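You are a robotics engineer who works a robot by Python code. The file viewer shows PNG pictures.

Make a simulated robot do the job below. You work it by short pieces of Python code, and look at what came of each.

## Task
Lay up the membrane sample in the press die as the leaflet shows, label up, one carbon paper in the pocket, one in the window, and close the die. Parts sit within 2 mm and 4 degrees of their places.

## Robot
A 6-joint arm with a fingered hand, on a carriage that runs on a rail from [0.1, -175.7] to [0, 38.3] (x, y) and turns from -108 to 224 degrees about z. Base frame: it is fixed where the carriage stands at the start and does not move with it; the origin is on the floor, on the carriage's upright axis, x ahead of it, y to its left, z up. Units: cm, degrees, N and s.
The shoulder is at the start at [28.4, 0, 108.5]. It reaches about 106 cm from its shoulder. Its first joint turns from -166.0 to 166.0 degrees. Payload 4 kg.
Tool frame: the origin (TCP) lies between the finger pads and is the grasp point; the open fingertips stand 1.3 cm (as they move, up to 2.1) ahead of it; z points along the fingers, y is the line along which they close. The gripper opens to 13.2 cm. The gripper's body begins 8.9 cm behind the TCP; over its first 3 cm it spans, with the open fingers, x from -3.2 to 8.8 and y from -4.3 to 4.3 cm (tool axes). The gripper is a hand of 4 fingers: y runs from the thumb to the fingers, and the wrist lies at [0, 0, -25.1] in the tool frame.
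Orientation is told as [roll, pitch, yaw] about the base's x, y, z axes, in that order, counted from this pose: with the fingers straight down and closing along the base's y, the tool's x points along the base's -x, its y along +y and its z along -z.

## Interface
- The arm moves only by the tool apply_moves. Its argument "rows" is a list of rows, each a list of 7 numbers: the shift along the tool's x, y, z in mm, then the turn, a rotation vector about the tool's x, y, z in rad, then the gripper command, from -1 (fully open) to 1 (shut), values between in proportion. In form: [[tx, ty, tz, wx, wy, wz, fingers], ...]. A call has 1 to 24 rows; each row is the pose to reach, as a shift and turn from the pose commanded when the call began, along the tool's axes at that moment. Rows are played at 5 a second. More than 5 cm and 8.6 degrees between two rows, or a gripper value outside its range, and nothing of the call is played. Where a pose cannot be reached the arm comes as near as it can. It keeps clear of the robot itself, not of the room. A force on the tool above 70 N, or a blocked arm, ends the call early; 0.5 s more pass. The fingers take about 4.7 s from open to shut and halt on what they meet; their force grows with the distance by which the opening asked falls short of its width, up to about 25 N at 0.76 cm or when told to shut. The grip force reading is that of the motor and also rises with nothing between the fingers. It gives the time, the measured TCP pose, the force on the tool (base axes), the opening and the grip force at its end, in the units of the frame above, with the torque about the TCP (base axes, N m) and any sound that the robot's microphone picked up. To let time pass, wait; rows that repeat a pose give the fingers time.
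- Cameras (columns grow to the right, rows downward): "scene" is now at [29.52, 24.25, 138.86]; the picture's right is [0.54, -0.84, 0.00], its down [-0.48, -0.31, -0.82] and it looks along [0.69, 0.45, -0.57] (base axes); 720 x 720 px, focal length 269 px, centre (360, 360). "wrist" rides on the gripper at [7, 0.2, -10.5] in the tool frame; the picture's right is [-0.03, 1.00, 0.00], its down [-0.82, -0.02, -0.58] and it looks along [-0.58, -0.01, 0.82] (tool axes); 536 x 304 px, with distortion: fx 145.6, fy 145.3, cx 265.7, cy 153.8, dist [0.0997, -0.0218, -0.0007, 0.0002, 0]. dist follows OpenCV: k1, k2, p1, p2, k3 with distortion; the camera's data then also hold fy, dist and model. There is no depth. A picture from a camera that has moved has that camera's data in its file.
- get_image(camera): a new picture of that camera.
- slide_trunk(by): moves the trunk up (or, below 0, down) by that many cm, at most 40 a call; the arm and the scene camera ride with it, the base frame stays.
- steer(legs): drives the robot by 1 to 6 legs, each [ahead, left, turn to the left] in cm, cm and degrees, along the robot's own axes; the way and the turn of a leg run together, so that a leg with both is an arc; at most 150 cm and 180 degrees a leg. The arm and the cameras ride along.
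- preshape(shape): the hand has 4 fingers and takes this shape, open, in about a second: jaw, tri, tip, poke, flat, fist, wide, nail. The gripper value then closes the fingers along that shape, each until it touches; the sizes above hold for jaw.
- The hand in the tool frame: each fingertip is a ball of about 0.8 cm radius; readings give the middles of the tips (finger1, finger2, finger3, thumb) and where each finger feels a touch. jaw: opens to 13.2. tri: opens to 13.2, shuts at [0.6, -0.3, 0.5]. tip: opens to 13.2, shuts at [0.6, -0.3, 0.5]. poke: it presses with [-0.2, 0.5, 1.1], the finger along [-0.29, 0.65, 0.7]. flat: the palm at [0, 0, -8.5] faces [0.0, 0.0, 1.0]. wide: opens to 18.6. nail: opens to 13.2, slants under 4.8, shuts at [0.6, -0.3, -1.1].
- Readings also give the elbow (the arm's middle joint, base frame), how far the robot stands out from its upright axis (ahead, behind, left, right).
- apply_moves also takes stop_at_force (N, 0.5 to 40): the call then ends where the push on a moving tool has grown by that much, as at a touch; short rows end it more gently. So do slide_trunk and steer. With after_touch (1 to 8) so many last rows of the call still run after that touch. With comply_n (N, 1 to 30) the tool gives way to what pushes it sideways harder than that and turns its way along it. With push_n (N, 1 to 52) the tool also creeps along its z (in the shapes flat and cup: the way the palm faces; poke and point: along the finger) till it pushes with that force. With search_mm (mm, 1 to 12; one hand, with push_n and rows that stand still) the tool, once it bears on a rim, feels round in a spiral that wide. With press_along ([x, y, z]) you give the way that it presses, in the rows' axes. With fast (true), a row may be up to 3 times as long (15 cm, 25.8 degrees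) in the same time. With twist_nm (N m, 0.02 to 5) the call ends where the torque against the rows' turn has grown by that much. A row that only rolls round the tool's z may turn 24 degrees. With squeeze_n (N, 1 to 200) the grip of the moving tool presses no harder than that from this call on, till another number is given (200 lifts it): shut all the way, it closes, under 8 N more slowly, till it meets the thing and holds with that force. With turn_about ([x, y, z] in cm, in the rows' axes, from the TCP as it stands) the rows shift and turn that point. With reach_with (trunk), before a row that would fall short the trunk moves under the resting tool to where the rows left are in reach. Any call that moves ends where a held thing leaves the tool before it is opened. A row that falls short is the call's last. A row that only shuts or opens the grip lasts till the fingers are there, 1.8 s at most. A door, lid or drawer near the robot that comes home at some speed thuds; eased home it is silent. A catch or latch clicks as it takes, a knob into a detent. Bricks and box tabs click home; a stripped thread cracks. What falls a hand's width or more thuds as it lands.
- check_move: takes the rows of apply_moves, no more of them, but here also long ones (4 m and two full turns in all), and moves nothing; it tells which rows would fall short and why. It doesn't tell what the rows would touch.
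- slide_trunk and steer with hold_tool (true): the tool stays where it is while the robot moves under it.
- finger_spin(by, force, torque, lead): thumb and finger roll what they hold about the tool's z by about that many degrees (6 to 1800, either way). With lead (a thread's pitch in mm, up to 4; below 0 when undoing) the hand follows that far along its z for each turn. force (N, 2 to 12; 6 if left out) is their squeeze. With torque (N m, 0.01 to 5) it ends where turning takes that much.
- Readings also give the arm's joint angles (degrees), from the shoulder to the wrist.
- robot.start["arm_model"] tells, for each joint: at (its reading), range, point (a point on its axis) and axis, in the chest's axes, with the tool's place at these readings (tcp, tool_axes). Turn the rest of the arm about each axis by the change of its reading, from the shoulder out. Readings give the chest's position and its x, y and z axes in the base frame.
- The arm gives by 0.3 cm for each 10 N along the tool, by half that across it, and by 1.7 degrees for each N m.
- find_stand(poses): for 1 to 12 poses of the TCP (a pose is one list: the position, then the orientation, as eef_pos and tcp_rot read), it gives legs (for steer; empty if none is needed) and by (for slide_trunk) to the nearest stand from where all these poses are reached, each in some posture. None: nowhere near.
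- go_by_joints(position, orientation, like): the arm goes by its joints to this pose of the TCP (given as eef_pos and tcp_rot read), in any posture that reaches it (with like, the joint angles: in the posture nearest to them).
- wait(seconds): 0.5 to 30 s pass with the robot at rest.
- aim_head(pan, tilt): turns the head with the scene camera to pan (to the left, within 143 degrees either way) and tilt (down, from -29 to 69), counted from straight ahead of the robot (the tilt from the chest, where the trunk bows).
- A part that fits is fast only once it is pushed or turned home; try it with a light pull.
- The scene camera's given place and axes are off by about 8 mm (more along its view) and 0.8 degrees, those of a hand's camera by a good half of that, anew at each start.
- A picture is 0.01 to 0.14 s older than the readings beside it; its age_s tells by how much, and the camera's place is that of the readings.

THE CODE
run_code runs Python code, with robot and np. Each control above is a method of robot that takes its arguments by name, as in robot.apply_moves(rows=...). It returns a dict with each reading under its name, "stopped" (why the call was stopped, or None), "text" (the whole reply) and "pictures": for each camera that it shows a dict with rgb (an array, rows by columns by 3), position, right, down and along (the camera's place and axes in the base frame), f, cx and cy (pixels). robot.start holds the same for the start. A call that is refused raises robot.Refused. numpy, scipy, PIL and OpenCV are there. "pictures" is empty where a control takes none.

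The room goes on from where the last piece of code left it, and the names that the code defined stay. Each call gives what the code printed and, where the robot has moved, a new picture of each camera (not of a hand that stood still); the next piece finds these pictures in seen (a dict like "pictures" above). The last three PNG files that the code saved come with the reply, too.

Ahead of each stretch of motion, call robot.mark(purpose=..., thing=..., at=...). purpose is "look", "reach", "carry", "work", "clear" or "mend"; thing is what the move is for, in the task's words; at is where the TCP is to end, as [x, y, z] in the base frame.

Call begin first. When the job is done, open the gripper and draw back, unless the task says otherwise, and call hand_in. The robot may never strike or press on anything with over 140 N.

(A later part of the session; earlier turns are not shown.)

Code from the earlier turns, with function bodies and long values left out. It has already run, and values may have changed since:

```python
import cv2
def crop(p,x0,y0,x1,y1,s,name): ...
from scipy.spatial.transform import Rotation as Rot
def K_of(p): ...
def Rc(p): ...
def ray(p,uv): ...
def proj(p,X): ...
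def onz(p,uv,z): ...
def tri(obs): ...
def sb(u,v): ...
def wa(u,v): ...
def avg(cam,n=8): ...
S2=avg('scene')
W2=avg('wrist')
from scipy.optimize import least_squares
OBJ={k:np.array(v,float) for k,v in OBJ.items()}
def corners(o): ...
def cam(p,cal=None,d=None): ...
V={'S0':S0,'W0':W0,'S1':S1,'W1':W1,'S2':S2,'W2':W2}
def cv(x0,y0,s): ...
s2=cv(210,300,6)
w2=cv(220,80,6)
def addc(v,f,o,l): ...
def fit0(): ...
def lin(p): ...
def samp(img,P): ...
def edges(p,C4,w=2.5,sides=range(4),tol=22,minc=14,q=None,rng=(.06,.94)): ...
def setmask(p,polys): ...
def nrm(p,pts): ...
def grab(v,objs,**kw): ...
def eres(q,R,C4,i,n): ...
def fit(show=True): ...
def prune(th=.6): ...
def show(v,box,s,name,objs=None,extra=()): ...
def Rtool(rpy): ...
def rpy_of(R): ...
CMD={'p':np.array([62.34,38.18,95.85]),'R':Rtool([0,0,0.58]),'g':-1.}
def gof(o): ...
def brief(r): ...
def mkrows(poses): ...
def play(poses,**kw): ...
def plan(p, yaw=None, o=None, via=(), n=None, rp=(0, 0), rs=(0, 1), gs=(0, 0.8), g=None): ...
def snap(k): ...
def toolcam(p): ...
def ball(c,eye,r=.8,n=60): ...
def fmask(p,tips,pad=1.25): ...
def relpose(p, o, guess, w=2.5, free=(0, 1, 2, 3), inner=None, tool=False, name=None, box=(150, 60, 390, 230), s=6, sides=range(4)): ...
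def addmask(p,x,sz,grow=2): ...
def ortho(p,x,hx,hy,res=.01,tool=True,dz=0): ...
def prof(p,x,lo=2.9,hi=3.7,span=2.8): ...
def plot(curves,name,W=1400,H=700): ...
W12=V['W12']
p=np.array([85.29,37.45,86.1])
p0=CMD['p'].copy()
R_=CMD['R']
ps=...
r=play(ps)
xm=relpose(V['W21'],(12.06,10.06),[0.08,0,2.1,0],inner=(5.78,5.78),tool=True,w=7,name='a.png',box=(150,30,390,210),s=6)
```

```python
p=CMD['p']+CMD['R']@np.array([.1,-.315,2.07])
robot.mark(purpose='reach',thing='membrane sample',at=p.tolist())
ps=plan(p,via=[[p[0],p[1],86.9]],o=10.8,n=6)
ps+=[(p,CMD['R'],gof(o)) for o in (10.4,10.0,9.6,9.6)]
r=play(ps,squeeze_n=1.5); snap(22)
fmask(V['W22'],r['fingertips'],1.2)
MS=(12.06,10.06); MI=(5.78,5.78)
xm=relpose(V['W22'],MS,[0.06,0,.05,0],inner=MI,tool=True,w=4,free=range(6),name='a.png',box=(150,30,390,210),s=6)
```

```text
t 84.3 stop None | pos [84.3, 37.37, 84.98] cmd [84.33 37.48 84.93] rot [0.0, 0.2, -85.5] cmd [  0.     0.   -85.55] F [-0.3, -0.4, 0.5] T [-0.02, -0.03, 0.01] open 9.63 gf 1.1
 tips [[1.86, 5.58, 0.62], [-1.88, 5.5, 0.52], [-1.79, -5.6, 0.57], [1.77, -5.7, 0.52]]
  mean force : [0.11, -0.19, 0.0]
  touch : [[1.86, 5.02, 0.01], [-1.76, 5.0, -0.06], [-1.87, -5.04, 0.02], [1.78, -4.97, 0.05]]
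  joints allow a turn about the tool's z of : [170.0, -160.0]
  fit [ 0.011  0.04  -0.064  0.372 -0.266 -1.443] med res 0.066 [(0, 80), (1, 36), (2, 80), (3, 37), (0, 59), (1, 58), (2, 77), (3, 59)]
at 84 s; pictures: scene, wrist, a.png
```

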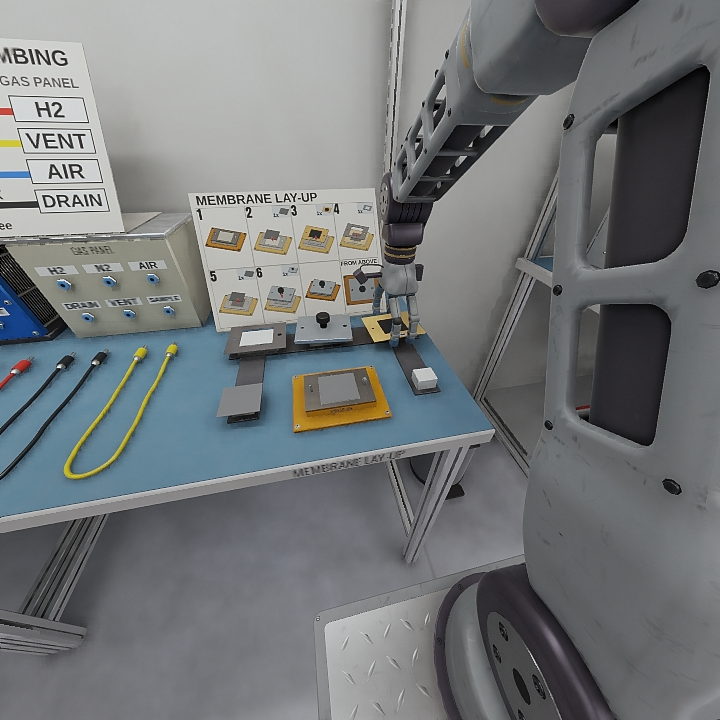

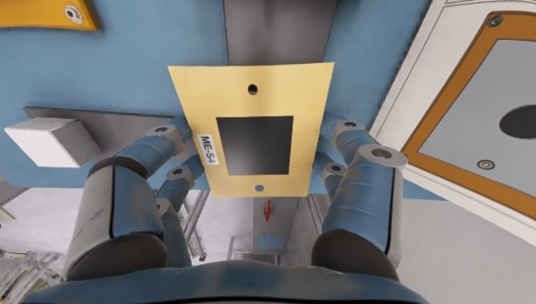

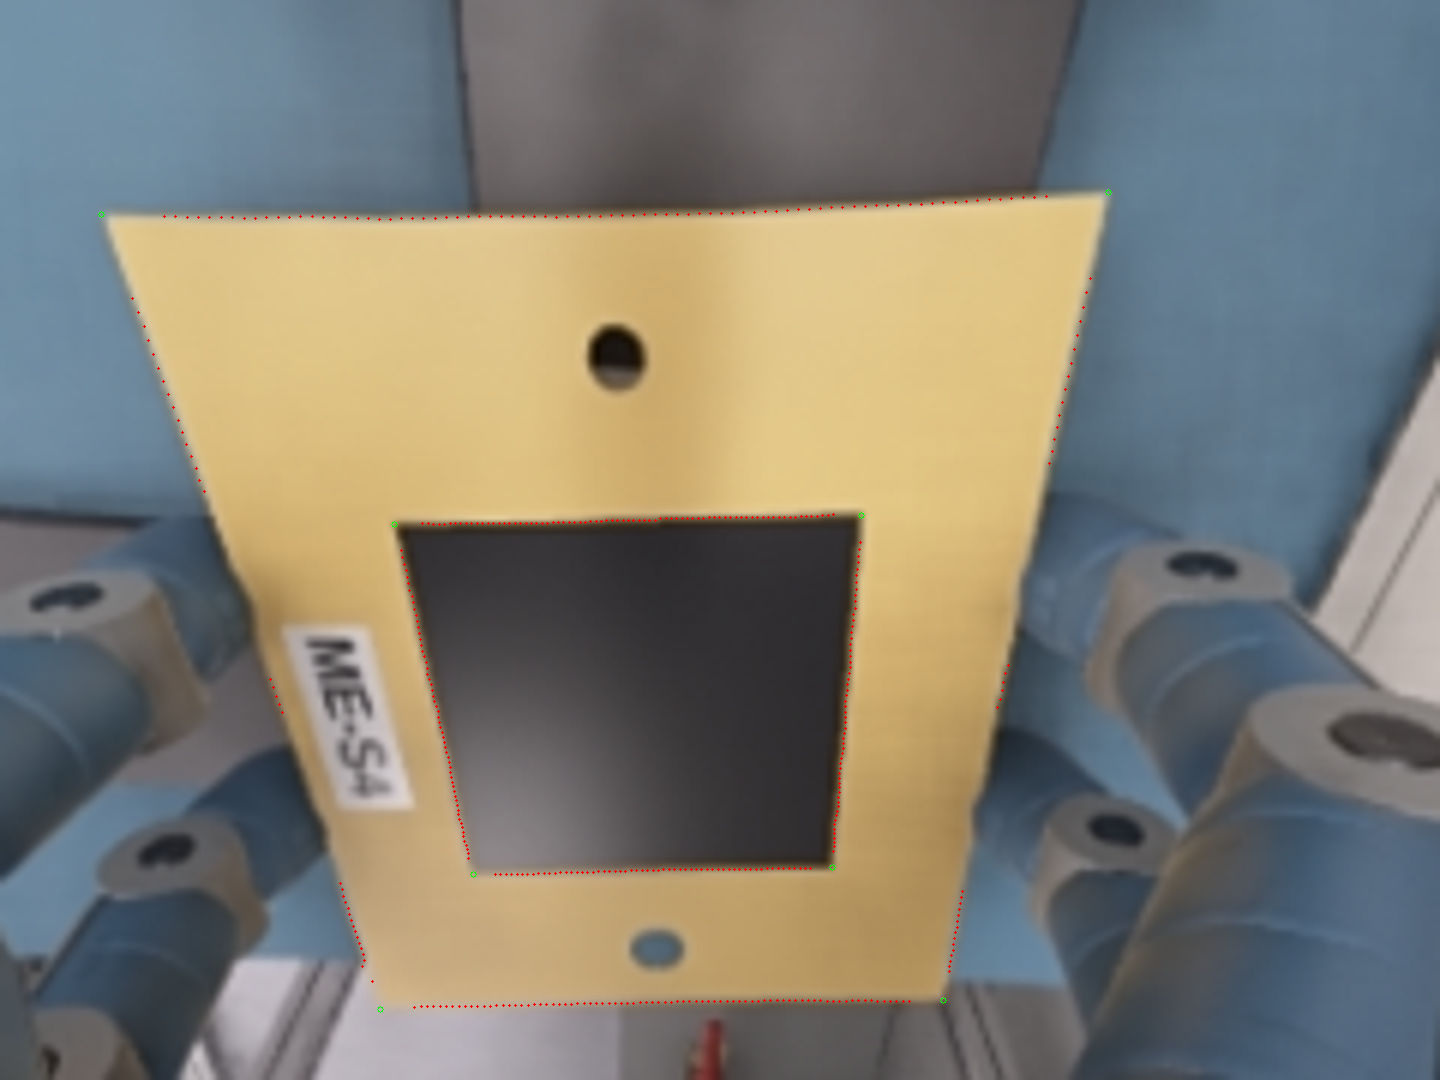

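```python
robot.mark(purpose='carry',thing='membrane sample',at=[67.56,52.3,84.5])
r=play(plan(CMD['p']+[0,0,1.8],n=5)); snap(23)
fmask(V['W23'],r['fingertips'],1.2)
xm=relpose(V['W23'],MS,xm,inner=MI,tool=True,w=4,free=range(6),name='a.png',box=(150,30,390,210),s=6)
```

```text
t 85.6 stop None | pos [84.38, 37.38, 86.78] cmd [84.33 37.48 86.73] rot [0.0, 0.2, -85.5] cmd [  0.     0.   -85.55] F [0.2, 0.4, -0.9] T [0.05, 0.0, -0.01] open 9.61 gf 1.6
 tips [[1.82, 5.48, 0.42], [-1.81, 5.38, 0.46], [-1.87, -5.51, 0.58], [1.8, -5.59, 0.58]]
  touch : [[1.89, 5.0, -0.12], [-1.8, 5.03, -0.24], [-1.9, -4.97, 0.04], [1.75, -4.95, 0.05]]
  joints allow a turn about the tool's z of : [170.0, -160.0]
  fit [ 0.     0.049 -0.115  0.489 -1.032 -1.226] med res 0.08 [(0, 80), (1, 33), (2, 80), (3, 37), (0, 59), (1, 59), (2, 78), (3, 59)]
at 86 s; pictures: scene, wrist, a.png
```

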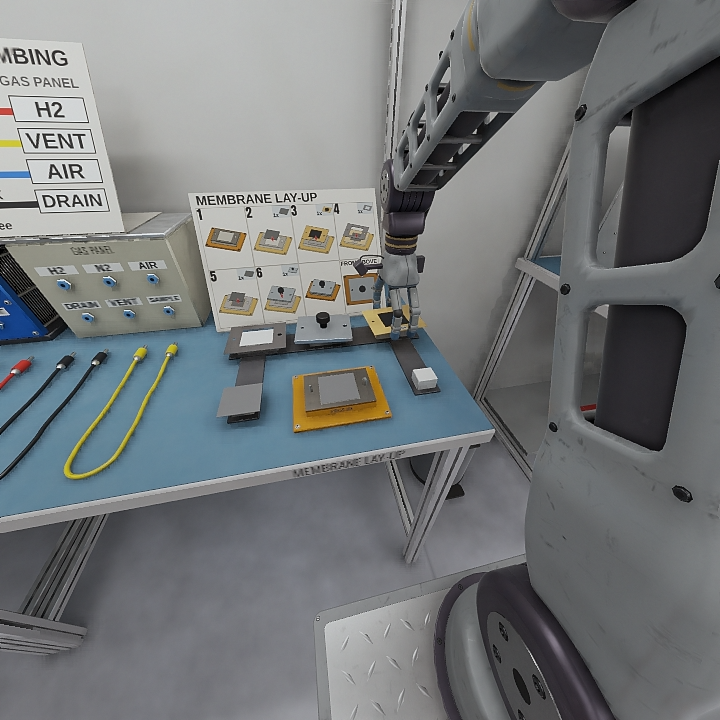

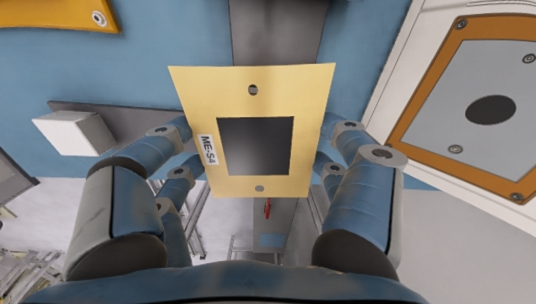

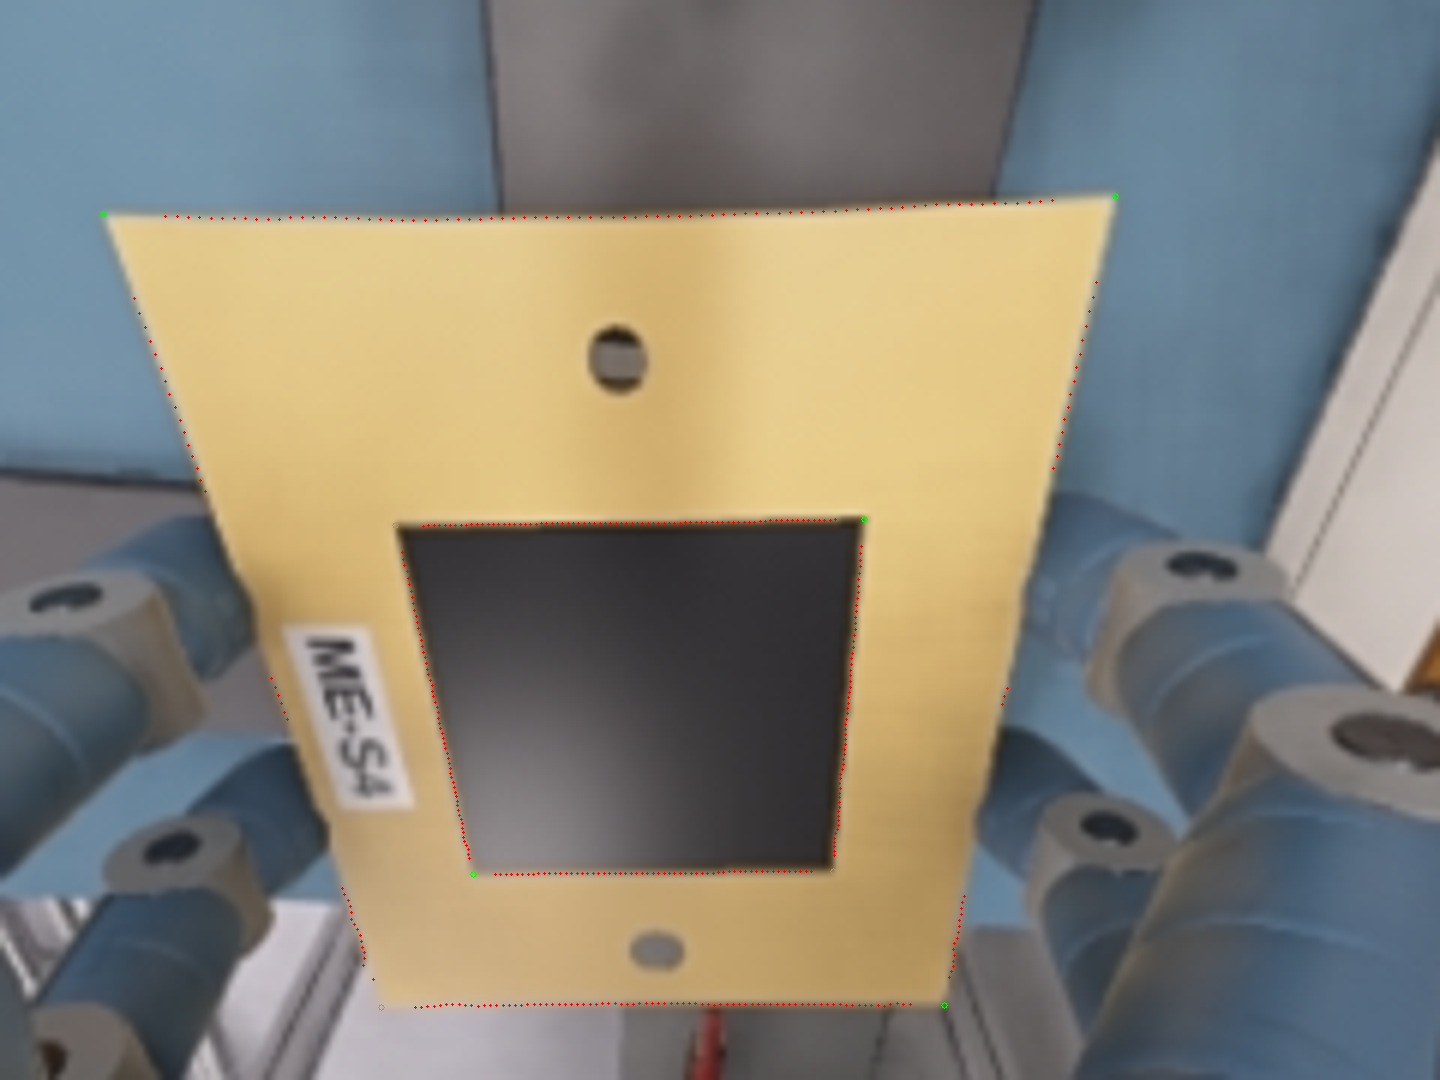

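```python
DIE=np.array([67.585,52.38,84.45]); RD=Rtool([0,0,-90.05])
def Rx6(x): return Rot.from_euler('zxy',np.r_[x,np.zeros(6)][3:6],degrees=True).as_matrix()
def target(x,h,P=None,R=None):
    P=DIE if P is None else P; R=RD if R is None else R
    Rt=R@Rx6(x).T; return P+[0,0,h]-Rt@x[:3], rpy_of(Rt)
p,e=target(xm,2.2); print(p,e)
r=play(plan(p,yaw=e[2],rp=e[:2],via=[[83,37.8,89.5],[72,46,89],[p[0],p[1],89.5]],n=19)); snap(24)
def both(k,x,sz,inner,h,name='a.png'):
    w=V['W%d'%k]; fmask(w,w['r']['fingertips'],1.2)
    x=relpose(w,sz,x,inner=inner,tool=True,w=3,free=range(6),name=name,box=(140,10,390,220),s=6); return x
xm=both(24,xm,MS,MI,2.2)
crop(V['S24'],280,345,410,440,10,'b.png')
```

```text
[67.534 52.382 86.536] [ -1.032   1.225 -89.583]
t 89.7 stop None | pos [67.53, 52.25, 86.6] cmd [67.53 52.38 86.54] rot [-0.9, 1.4, -89.3] cmd [ -1.03   1.23 -89.58] F [0.4, 0.1, -0.2] T [0.0, 0.01, 0.01] open 9.38 gf 0.4
 tips [[1.83, 5.62, 0.54], [-1.81, 5.38, 0.46], [-1.73, -5.45, 0.47], [1.8, -5.59, 0.58]]
  touch : [[1.93, 5.08, -0.24], [-1.85, 4.96, -0.61], [-1.79, -5.02, -0.06], [1.88, -4.94, 0.11]]
  joints allow a turn about the tool's z of : [150.0, -190.0]
  fit [-0.011  0.093 -0.313  1.023 -2.627 -3.627] med res 0.066 [(0, 80), (1, 34), (2, 80), (3, 38), (0, 60), (1, 60), (2, 78), (3, 61)]
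at 90 s; pictures: scene, wrist, a.png, b.png
```

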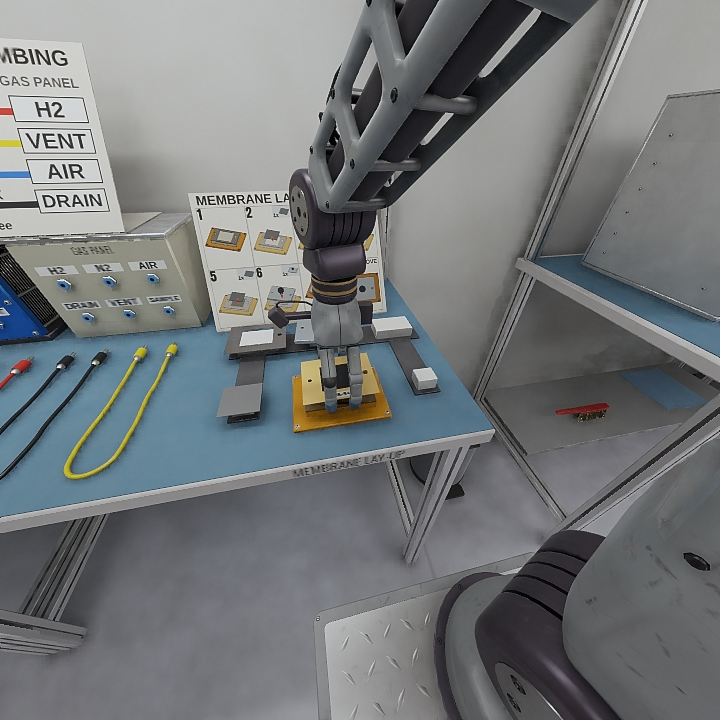

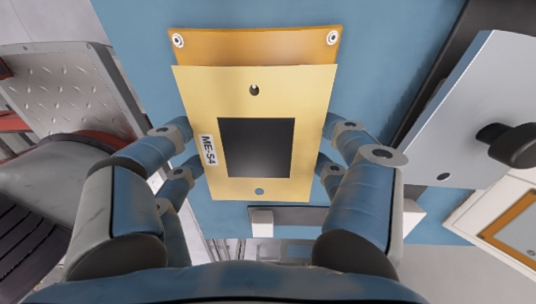

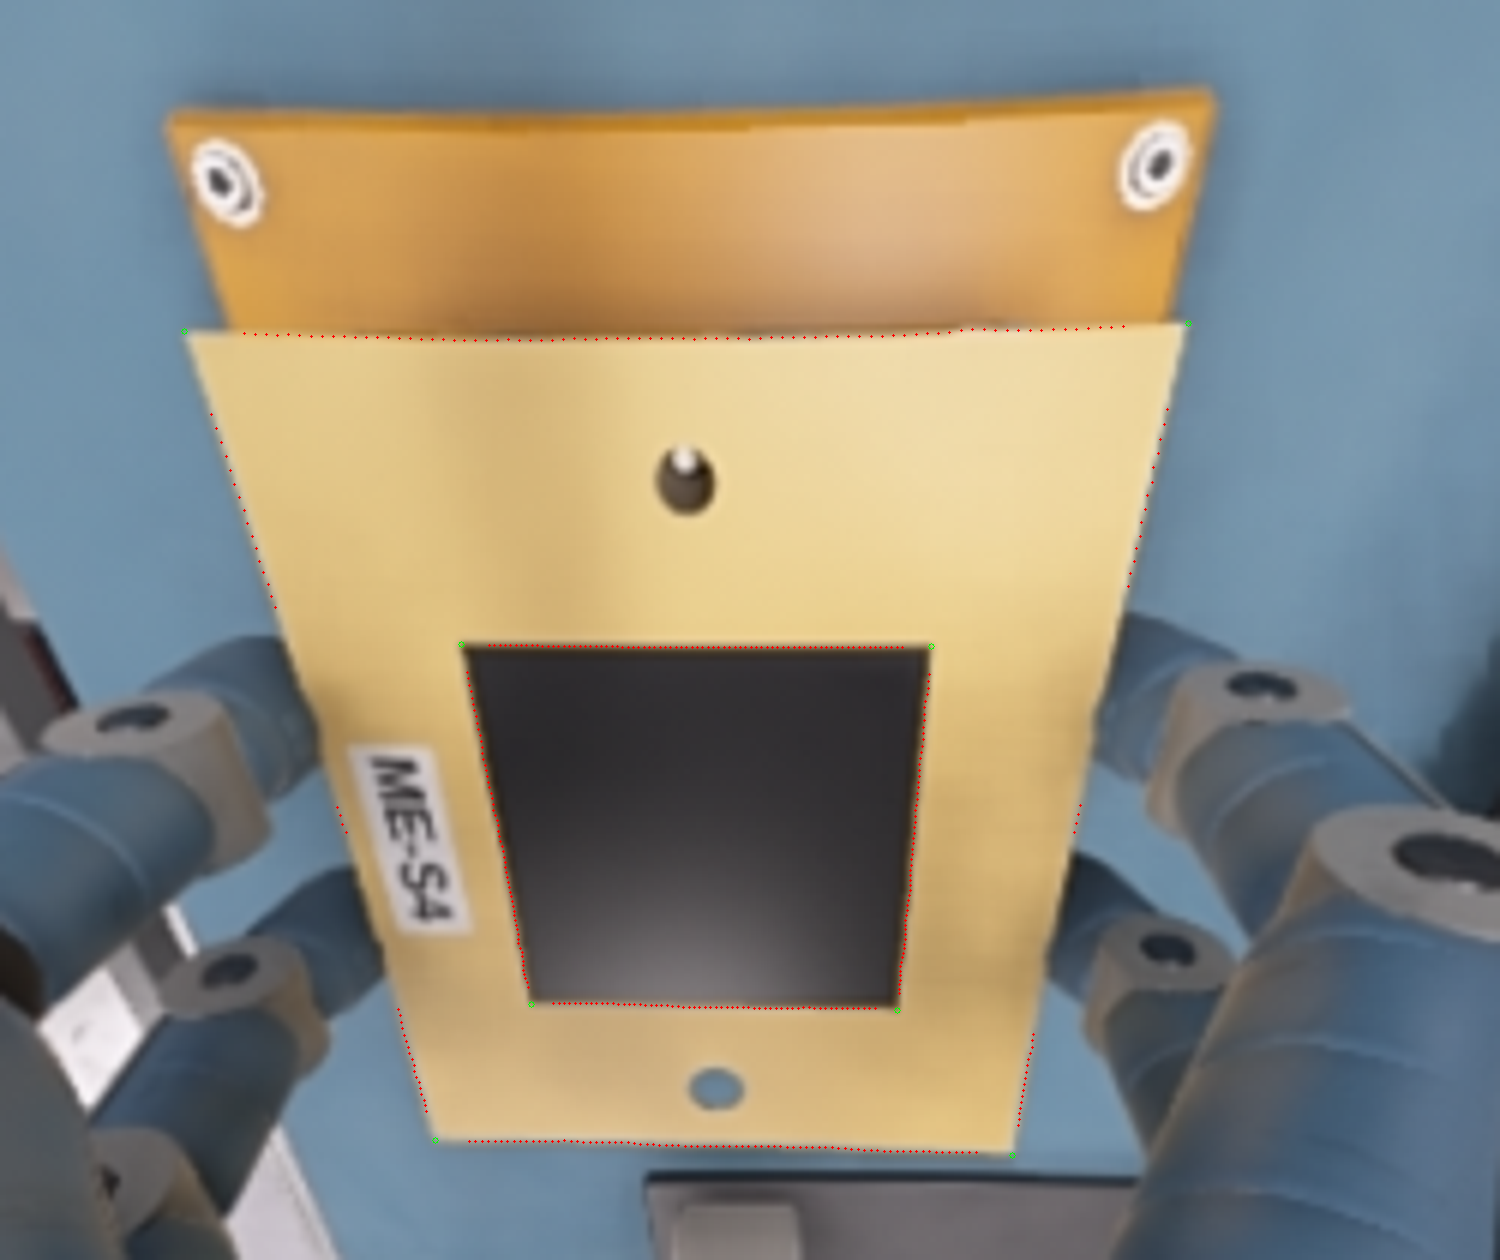

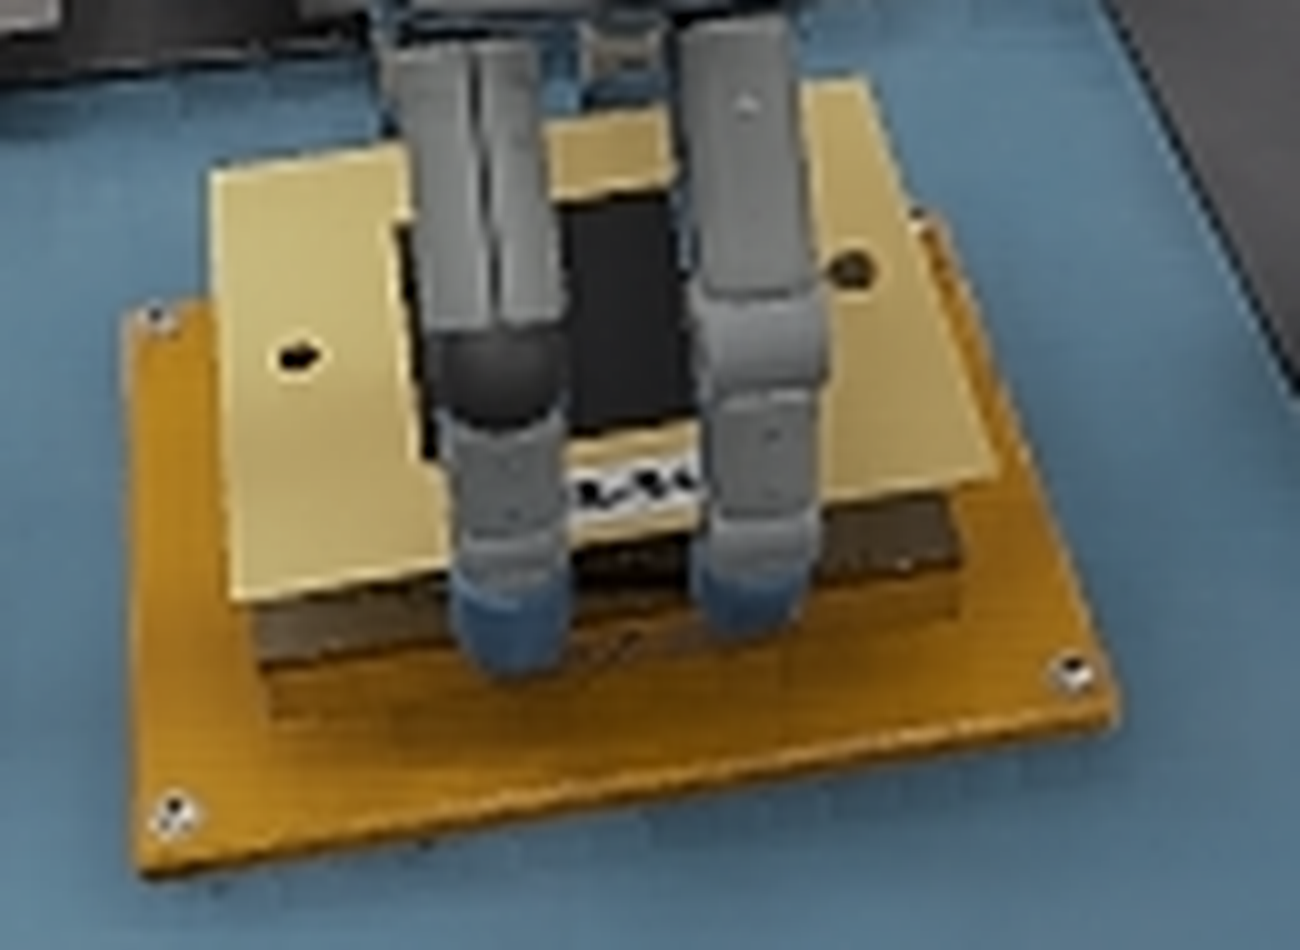

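```python
from scipy.ndimage import binary_fill_holes, label
def screw(p,uv,rad=13):
    x0,y0=int(uv[0])-rad,int(uv[1])-rad; I=cv2.resize(p['f32'][y0:y0+2*rad,x0:x0+2*rad],None,fx=6,fy=6,interpolation=cv2.INTER_CUBIC)
    m=I.min(2)>185; L,n=label(m); k=1+np.argmax([(L==i).sum() for i in range(1,n+1)]); h=cv2.convexHull(np.argwhere(L==k)[:,::-1].astype(np.int32)); M=cv2.moments(h)
    return np.array([x0+(M['m10']/M['m00']+.5)/6-.5,y0+(M['m01']/M['m00']+.5)/6-.5])
top=OBJ['top']
for nm,u12,u2 in (('near',(182,38),w2(1130,82)),('far',(320,32),None)):
    ob=[(cam(W12),screw(W12,u12)),(cam(S2),s2(524,757) if nm=='near' else s2(514,460))]+([(cam(W2),u2)] if u2 is not None else [])
    X,e_=tri(ob); print(nm,X-top[:3],e_)
ZS=1.55
def diecam(p,x):
    q=cam(toolcam(p)); R=Rx6(x); q['position']=R.T@(q['position']-x[:3]); q['right'],q['down'],q['along']=(R.T@Rc(q)).T; return q
def tilt_from_reading(p):
    # die's orientation in the tool frame, from the arm's own reading
    Rt=Rc(p)@Rc(toolcam(p)).T; return Rot.from_matrix(Rt.T@Rtool([0,0,-90.1])).as_euler('zxy',degrees=True)
SC=[]
for k,g in ((9,[.2,-.13,2.93]),(10,[.2,-.13,1.55]),(12,[.3,-.17,4.27]),(13,[.06,-.05,1.48]),(15,[.12,.18,1.41])):
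    w=V['W%d'%k]; t_=tilt_from_reading(w); x=relpose(w,(11.6,8.4),np.r_[g,t_],tool=True,w=1.5); q=diecam(w,x)
    s_=[onz(q,screw(w,proj(q,[7.3,y,ZS])[0]),ZS)[0] for y in(-5.8,5.8)]; SC.append(s_); print(k,t_,np.ravel(s_))
SC=np.mean(SC,0)
def diepose(w):
    c=w['cmd']; x=np.r_[c['R'].T@(DIE-c['p']),tilt_from_reading(w)]; uv=np.array([screw(w,u) for u in proj(diecam(w,x),SC)])
    s=least_squares(lambda y:np.r_[(proj(diecam(w,np.r_[y,x[4:]]),SC)-uv).ravel()/.15,(y[3]-x[3])/.1],x[:4]); y=np.r_[s.x,x[4:]]; print('  die',y,'expected',x); return y
def rel(xo,xd):
    Rd=Rx6(xd); H=xo[:3]+np.array([[4.7,0,0],[0,0,0],[-4.7,0,0]])@Rx6(xo).T; E=(H-xd[:3])@Rd-np.array([[4.7,0,0],[0,0,0],[-4.7,0,0]])
    e=Rot.from_matrix(Rd.T@Rx6(xo)).as_euler('zxy',degrees=True); print('  thin hole',E[0],'middle',E[1],'thick hole',E[2],'angles',e); return E,e
xd=diepose(V['W24']); E,e=rel(xm,xd)
```

```text
near [-5.744  7.315 -1.468] [array([ 0.2, -0.1]), array([0.2, 0.1]), array([0.3, 0. ])]
far [ 5.73   7.323 -1.254] [array([ 0. , -0.4]), array([ 0.1, -0. ])]
  fit [ 0.226 -0.118  2.925  0.142 -0.172 -0.124] med res 0.095 [(0, 56), (1, 28), (2, 80), (3, 28)]
9 [ 0.258 -0.172 -0.124] [ 7.302 -5.798  1.55   7.301  5.803  1.55 ]
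  fit [ 0.226 -0.136  1.54  -0.358 -0.211 -0.09 ] med res 0.115 [(0, 50), (1, 24), (2, 80), (3, 24)]
10 [-0.258 -0.211 -0.09 ] [ 7.305 -5.792  1.55   7.292  5.786  1.55 ]
  fit [ 0.312 -0.172  4.264 -0.341 -0.088 -0.036] med res 0.087 [(0, 63), (1, 80), (2, 80), (3, 80)]
12 [-0.223 -0.088 -0.036] [ 7.289 -5.774  1.55   7.286  5.791  1.55 ]
  fit [ 0.067 -0.047  1.466 -0.422 -0.186  0.006] med res 0.112 [(0, 26), (1, 23), (2, 80), (3, 22)]
13 [-0.223 -0.186  0.006] [ 7.299 -5.774  1.55   7.275  5.786  1.55 ]
  fit [ 0.126  0.175  1.405 -0.402 -0.132 -0.047] med res 0.104 [(0, 30), (1, 24), (2, 80), (3, 22)]
15 [-0.36  -0.132 -0.047] [ 7.305 -5.762  1.55   7.279  5.787  1.55 ]
  die [ 0.031  0.069  2.191  0.687 -0.95  -1.36 ] expected [-0.047  0.089  2.084  0.721 -0.95  -1.36 ]
  thin hole [-0.104  0.092 -2.319] middle [-0.101  0.067 -2.502] thick hole [-0.097  0.043 -2.686] angles [ 0.299 -1.705 -2.246]
at 90 s; pictures: none, as the robot has not moved
```

```python
def corr(E,e,dz,n=4,kt=0.,x=None,**kw):
    dR=RD@Rot.from_euler('zxy',[-e[0],-kt*e[1],-kt*e[2]],degrees=True).as_matrix()@RD.T; R1=dR@CMD['R']; x=np.zeros(3) if x is None else x[:3]
    p=CMD['p']+CMD['R']@x-R1@x+RD@np.array([-E[1][0],-E[1][1],dz]); a=rpy_of(R1)
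    return plan(p,yaw=a[2],rp=a[:2],via=[[p[0],p[1],CMD['p'][2]]]*2,n=n,rs=(0,.5))
r=play(corr(E,e,.62),stop_at_force=4); snap(25)
xm=both(25,xm,MS,MI,0); xd=diepose(V['W25']); E,e=rel(xm,xd)
```

```text
t 90.8 stop None | pos [67.43, 52.32, 85.88] cmd [67.47 52.48 85.92] rot [-1.0, 1.4, -89.3] cmd [ -1.03   1.23 -89.28] F [0.1, -0.4, -0.1] T [0.04, 0.03, 0.03] open 9.37 gf 0.4
 tips [[1.83, 5.62, 0.54], [-1.81, 5.38, 0.46], [-1.73, -5.45, 0.47], [1.83, -5.73, 0.59]]
  touch : [None, [-1.81, 5.0, -0.56], [-1.85, -4.99, -0.19], None]
  joints allow a turn about the tool's z of : [150.0, -190.0]
  fit [-0.013  0.079 -0.343  0.999 -2.454 -3.325] med res 0.076 [(0, 80), (1, 33), (2, 80), (3, 39), (0, 61), (1, 60), (2, 78), (3, 60)]
  die [-0.085  0.104  1.504  0.712 -1.02  -1.329] expected [-0.135  0.143  1.461  0.784 -1.02  -1.329]
  thin hole [ 0.026  0.029 -1.686] middle [ 0.029  0.008 -1.847] thick hole [ 0.031 -0.013 -2.009] angles [ 0.252 -1.459 -1.977]
at 91 s; pictures: scene, wrist, a.png
```

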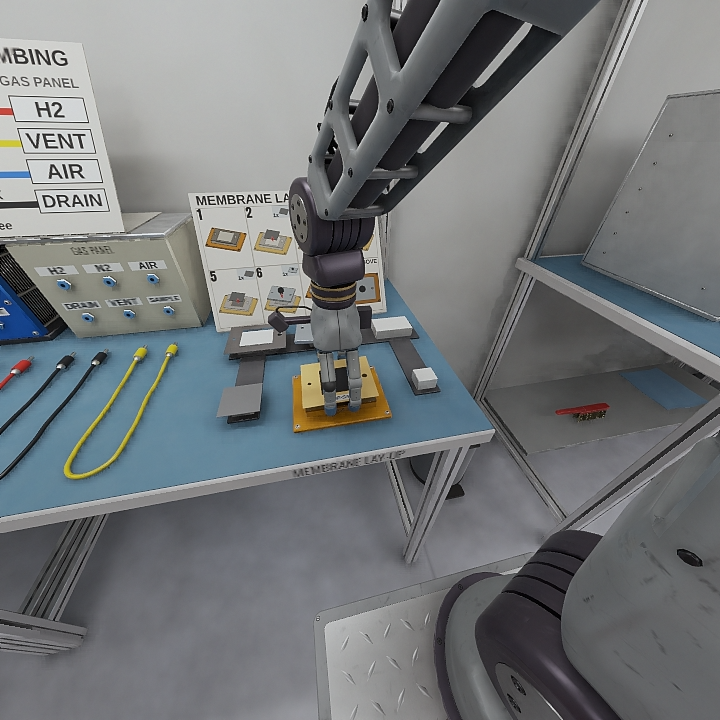

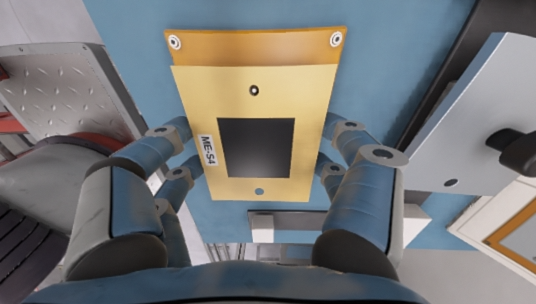

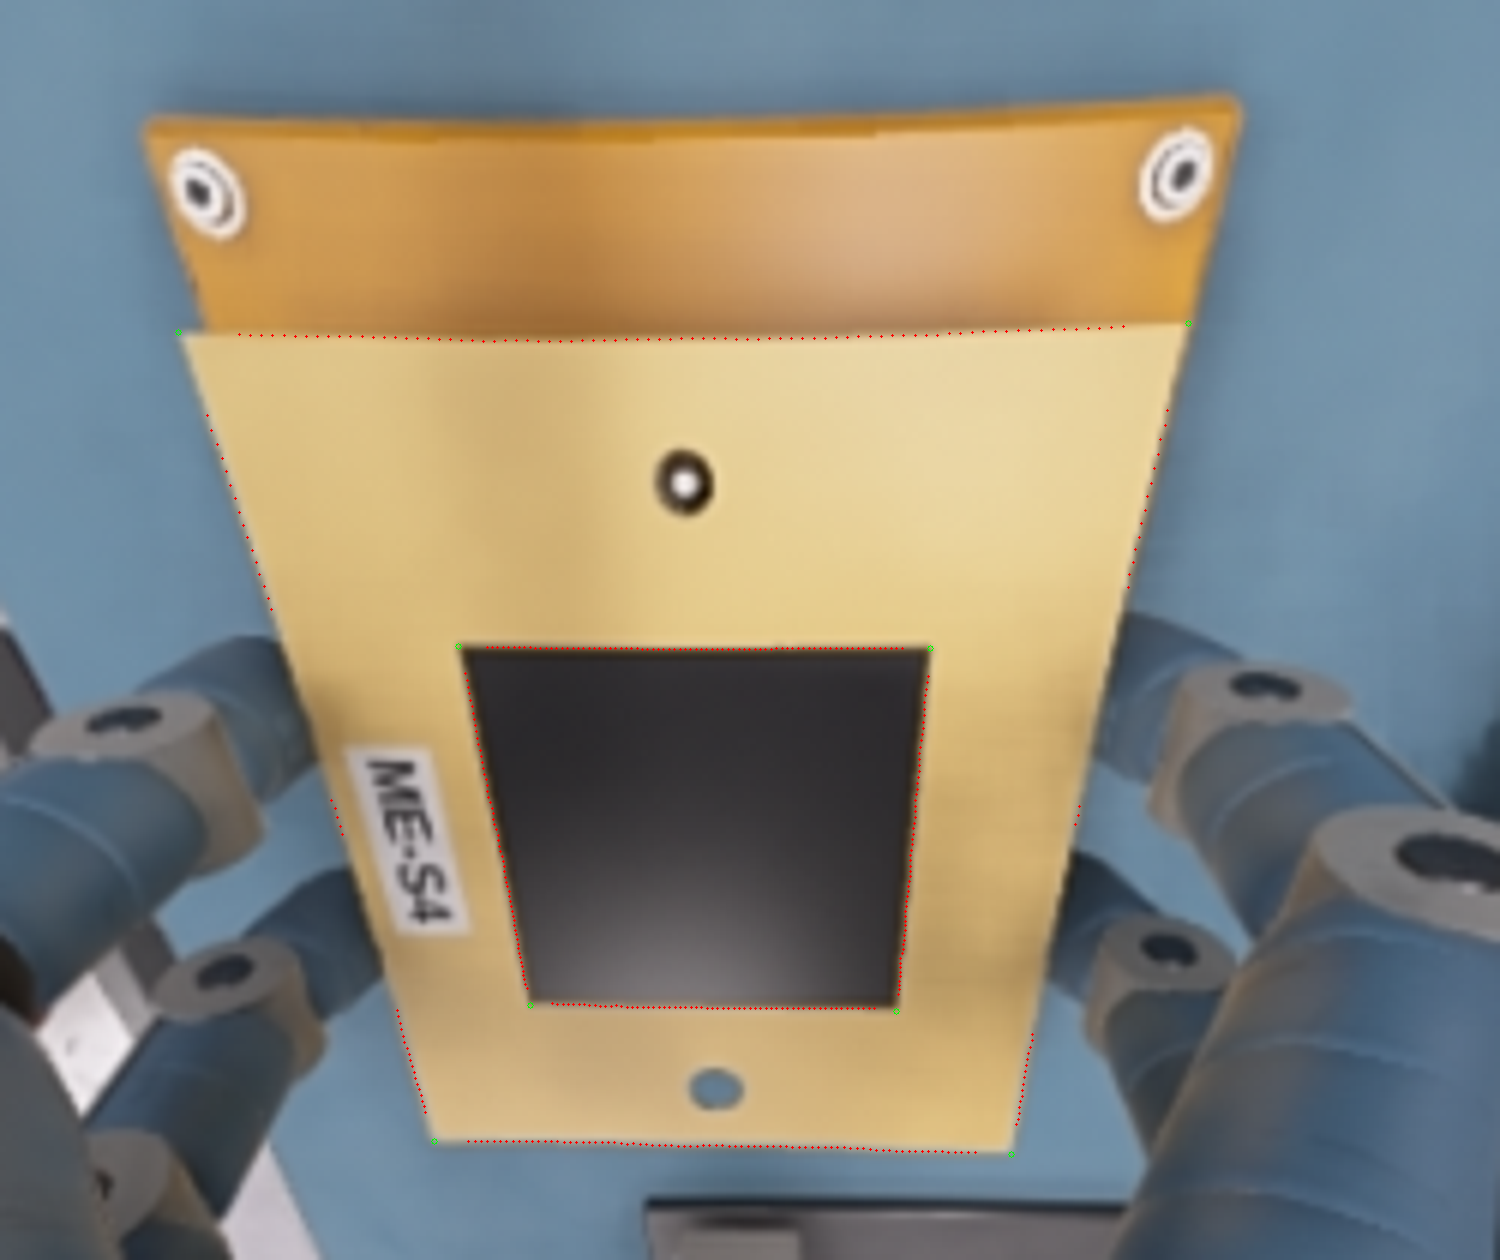

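```python
r=play(plan(CMD['p']+[0,-.04,-1.5],n=6),stop_at_force=3); snap(26)
xm=both(26,xm,MS,MI,0); xd=diepose(V['W26']); E,e=rel(xm,xd)
```

```text
t 92.4 stop None | pos [67.48, 52.35, 84.43] cmd [67.47 52.44 84.42] rot [-0.9, 1.4, -89.3] cmd [ -1.03   1.23 -89.28] F [-1.0, 0.1, 0.1] T [-0.01, 0.02, 0.01] open 9.32 gf 0.5
 tips [[1.78, 5.51, 0.46], [-1.78, 5.36, 0.5], [-1.73, -5.45, 0.47], [1.76, -5.56, 0.46]]
  joints allow a turn about the tool's z of : [150.0, -190.0]
  fit [-0.007  0.093 -0.551  0.795 -4.534 -3.712] med res 0.068 [(0, 77), (1, 23), (2, 80), (3, 23), (0, 61), (1, 61), (2, 79), (3, 61)]
  die [-0.03   0.058 -0.008  0.693 -0.945 -1.313] expected [-0.063  0.117 -0.037  0.769 -0.945 -1.313]
  thin hole [ 0.007  0.049 -0.35 ] middle [ 0.011  0.044 -0.543] thick hole [ 0.015  0.038 -0.735] angles [ 0.062 -3.619 -2.352]
at 92 s; pictures: scene, wrist, a.png
```

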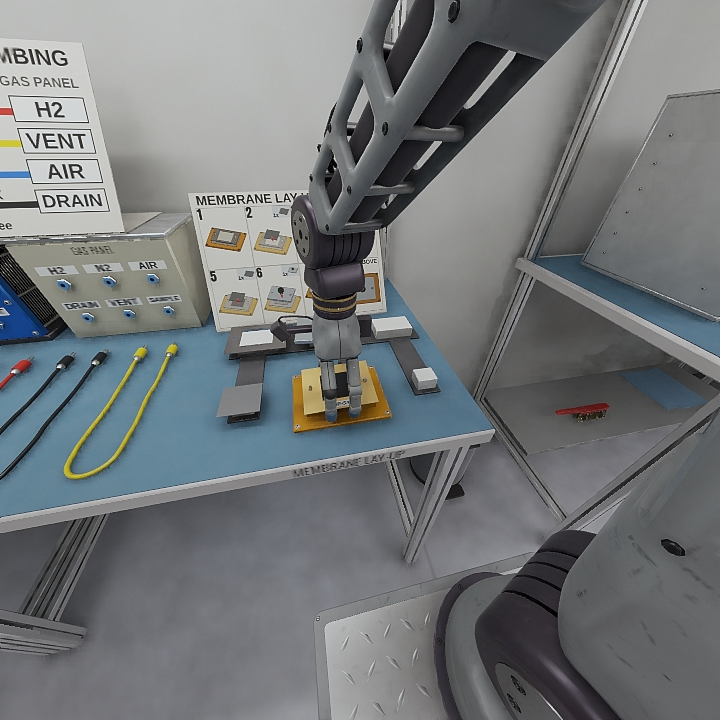

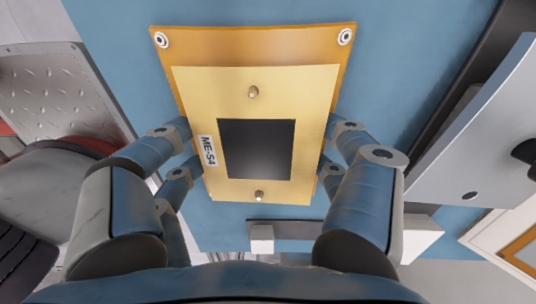

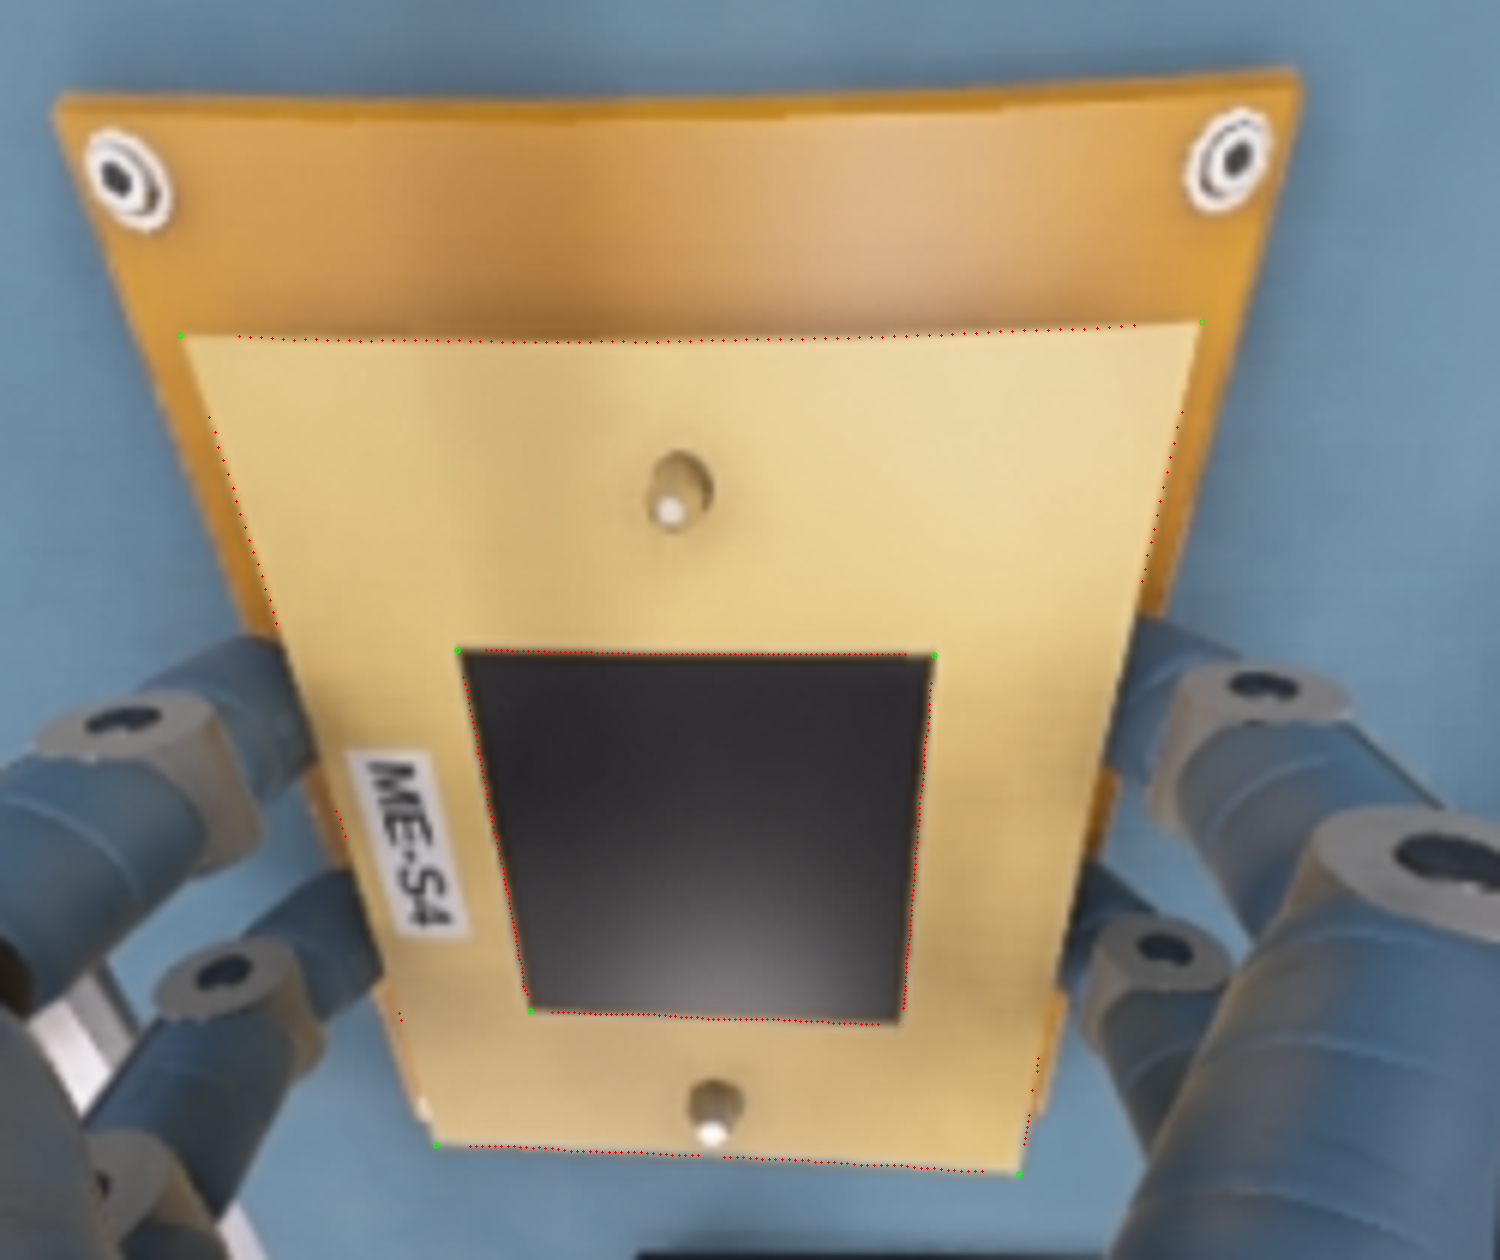

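```python
def release(o0,up=4.0,o1=11.4):
    p0=CMD['p'].copy(); R_=CMD['R']; rv=Rot.from_matrix(R_.T@RD).as_rotvec()
    ps=[(p0,R_,gof(o)) for o in np.linspace(o0,o1-.3,4)]
    ps+=[(p0+[0,0,up*s],R_@Rot.from_rotvec(rv*s).as_matrix(),gof(o1)) for s in (0,.07,.25,.5,.75,.93,1)]
    return play(ps)
robot.mark(purpose='clear',thing='membrane sample',at=[67.47,52.44,88.6])
r=release(9.9,4.2); snap(27)
xm=both(27,np.array([0,.1,4.1,0,0,0]),MS,MI,0); xd=diepose(V['W27']); E,e=rel(xm,xd)
crop(V['S27'],280,345,410,440,10,'b.png')
```

```text
t 96.4 stop None | pos [67.47, 52.37, 88.69] cmd [67.47 52.44 88.62] rot [0.0, 0.3, -90.1] cmd [  0.     0.   -90.05] F [0.4, -0.3, -0.4] T [0.05, 0.01, -0.05] open 11.21 gf 0.0
 tips [[1.79, 6.56, 0.55], [-1.8, 6.41, 0.48], [-1.8, -6.51, 0.48], [1.89, -6.43, 0.52]]
  joints allow a turn about the tool's z of : [150.0, -190.0]
  fit [-0.107  0.148  4.184  0.172 -0.029 -0.15 ] med res 0.079 [(0, 22), (1, 80), (2, 80), (3, 80), (0, 47), (1, 49), (2, 59), (3, 49)]
  die [-0.122  0.116  4.149  0.094 -0.    -0.147] expected [-0.063  0.118  4.166  0.115 -0.    -0.147]
  thin hole [0.015 0.038 0.035] middle [0.015 0.032 0.035] thick hole [0.015 0.025 0.035] angles [ 0.077 -0.028 -0.003]
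at 96 s; pictures: scene, wrist, a.png, b.png
```

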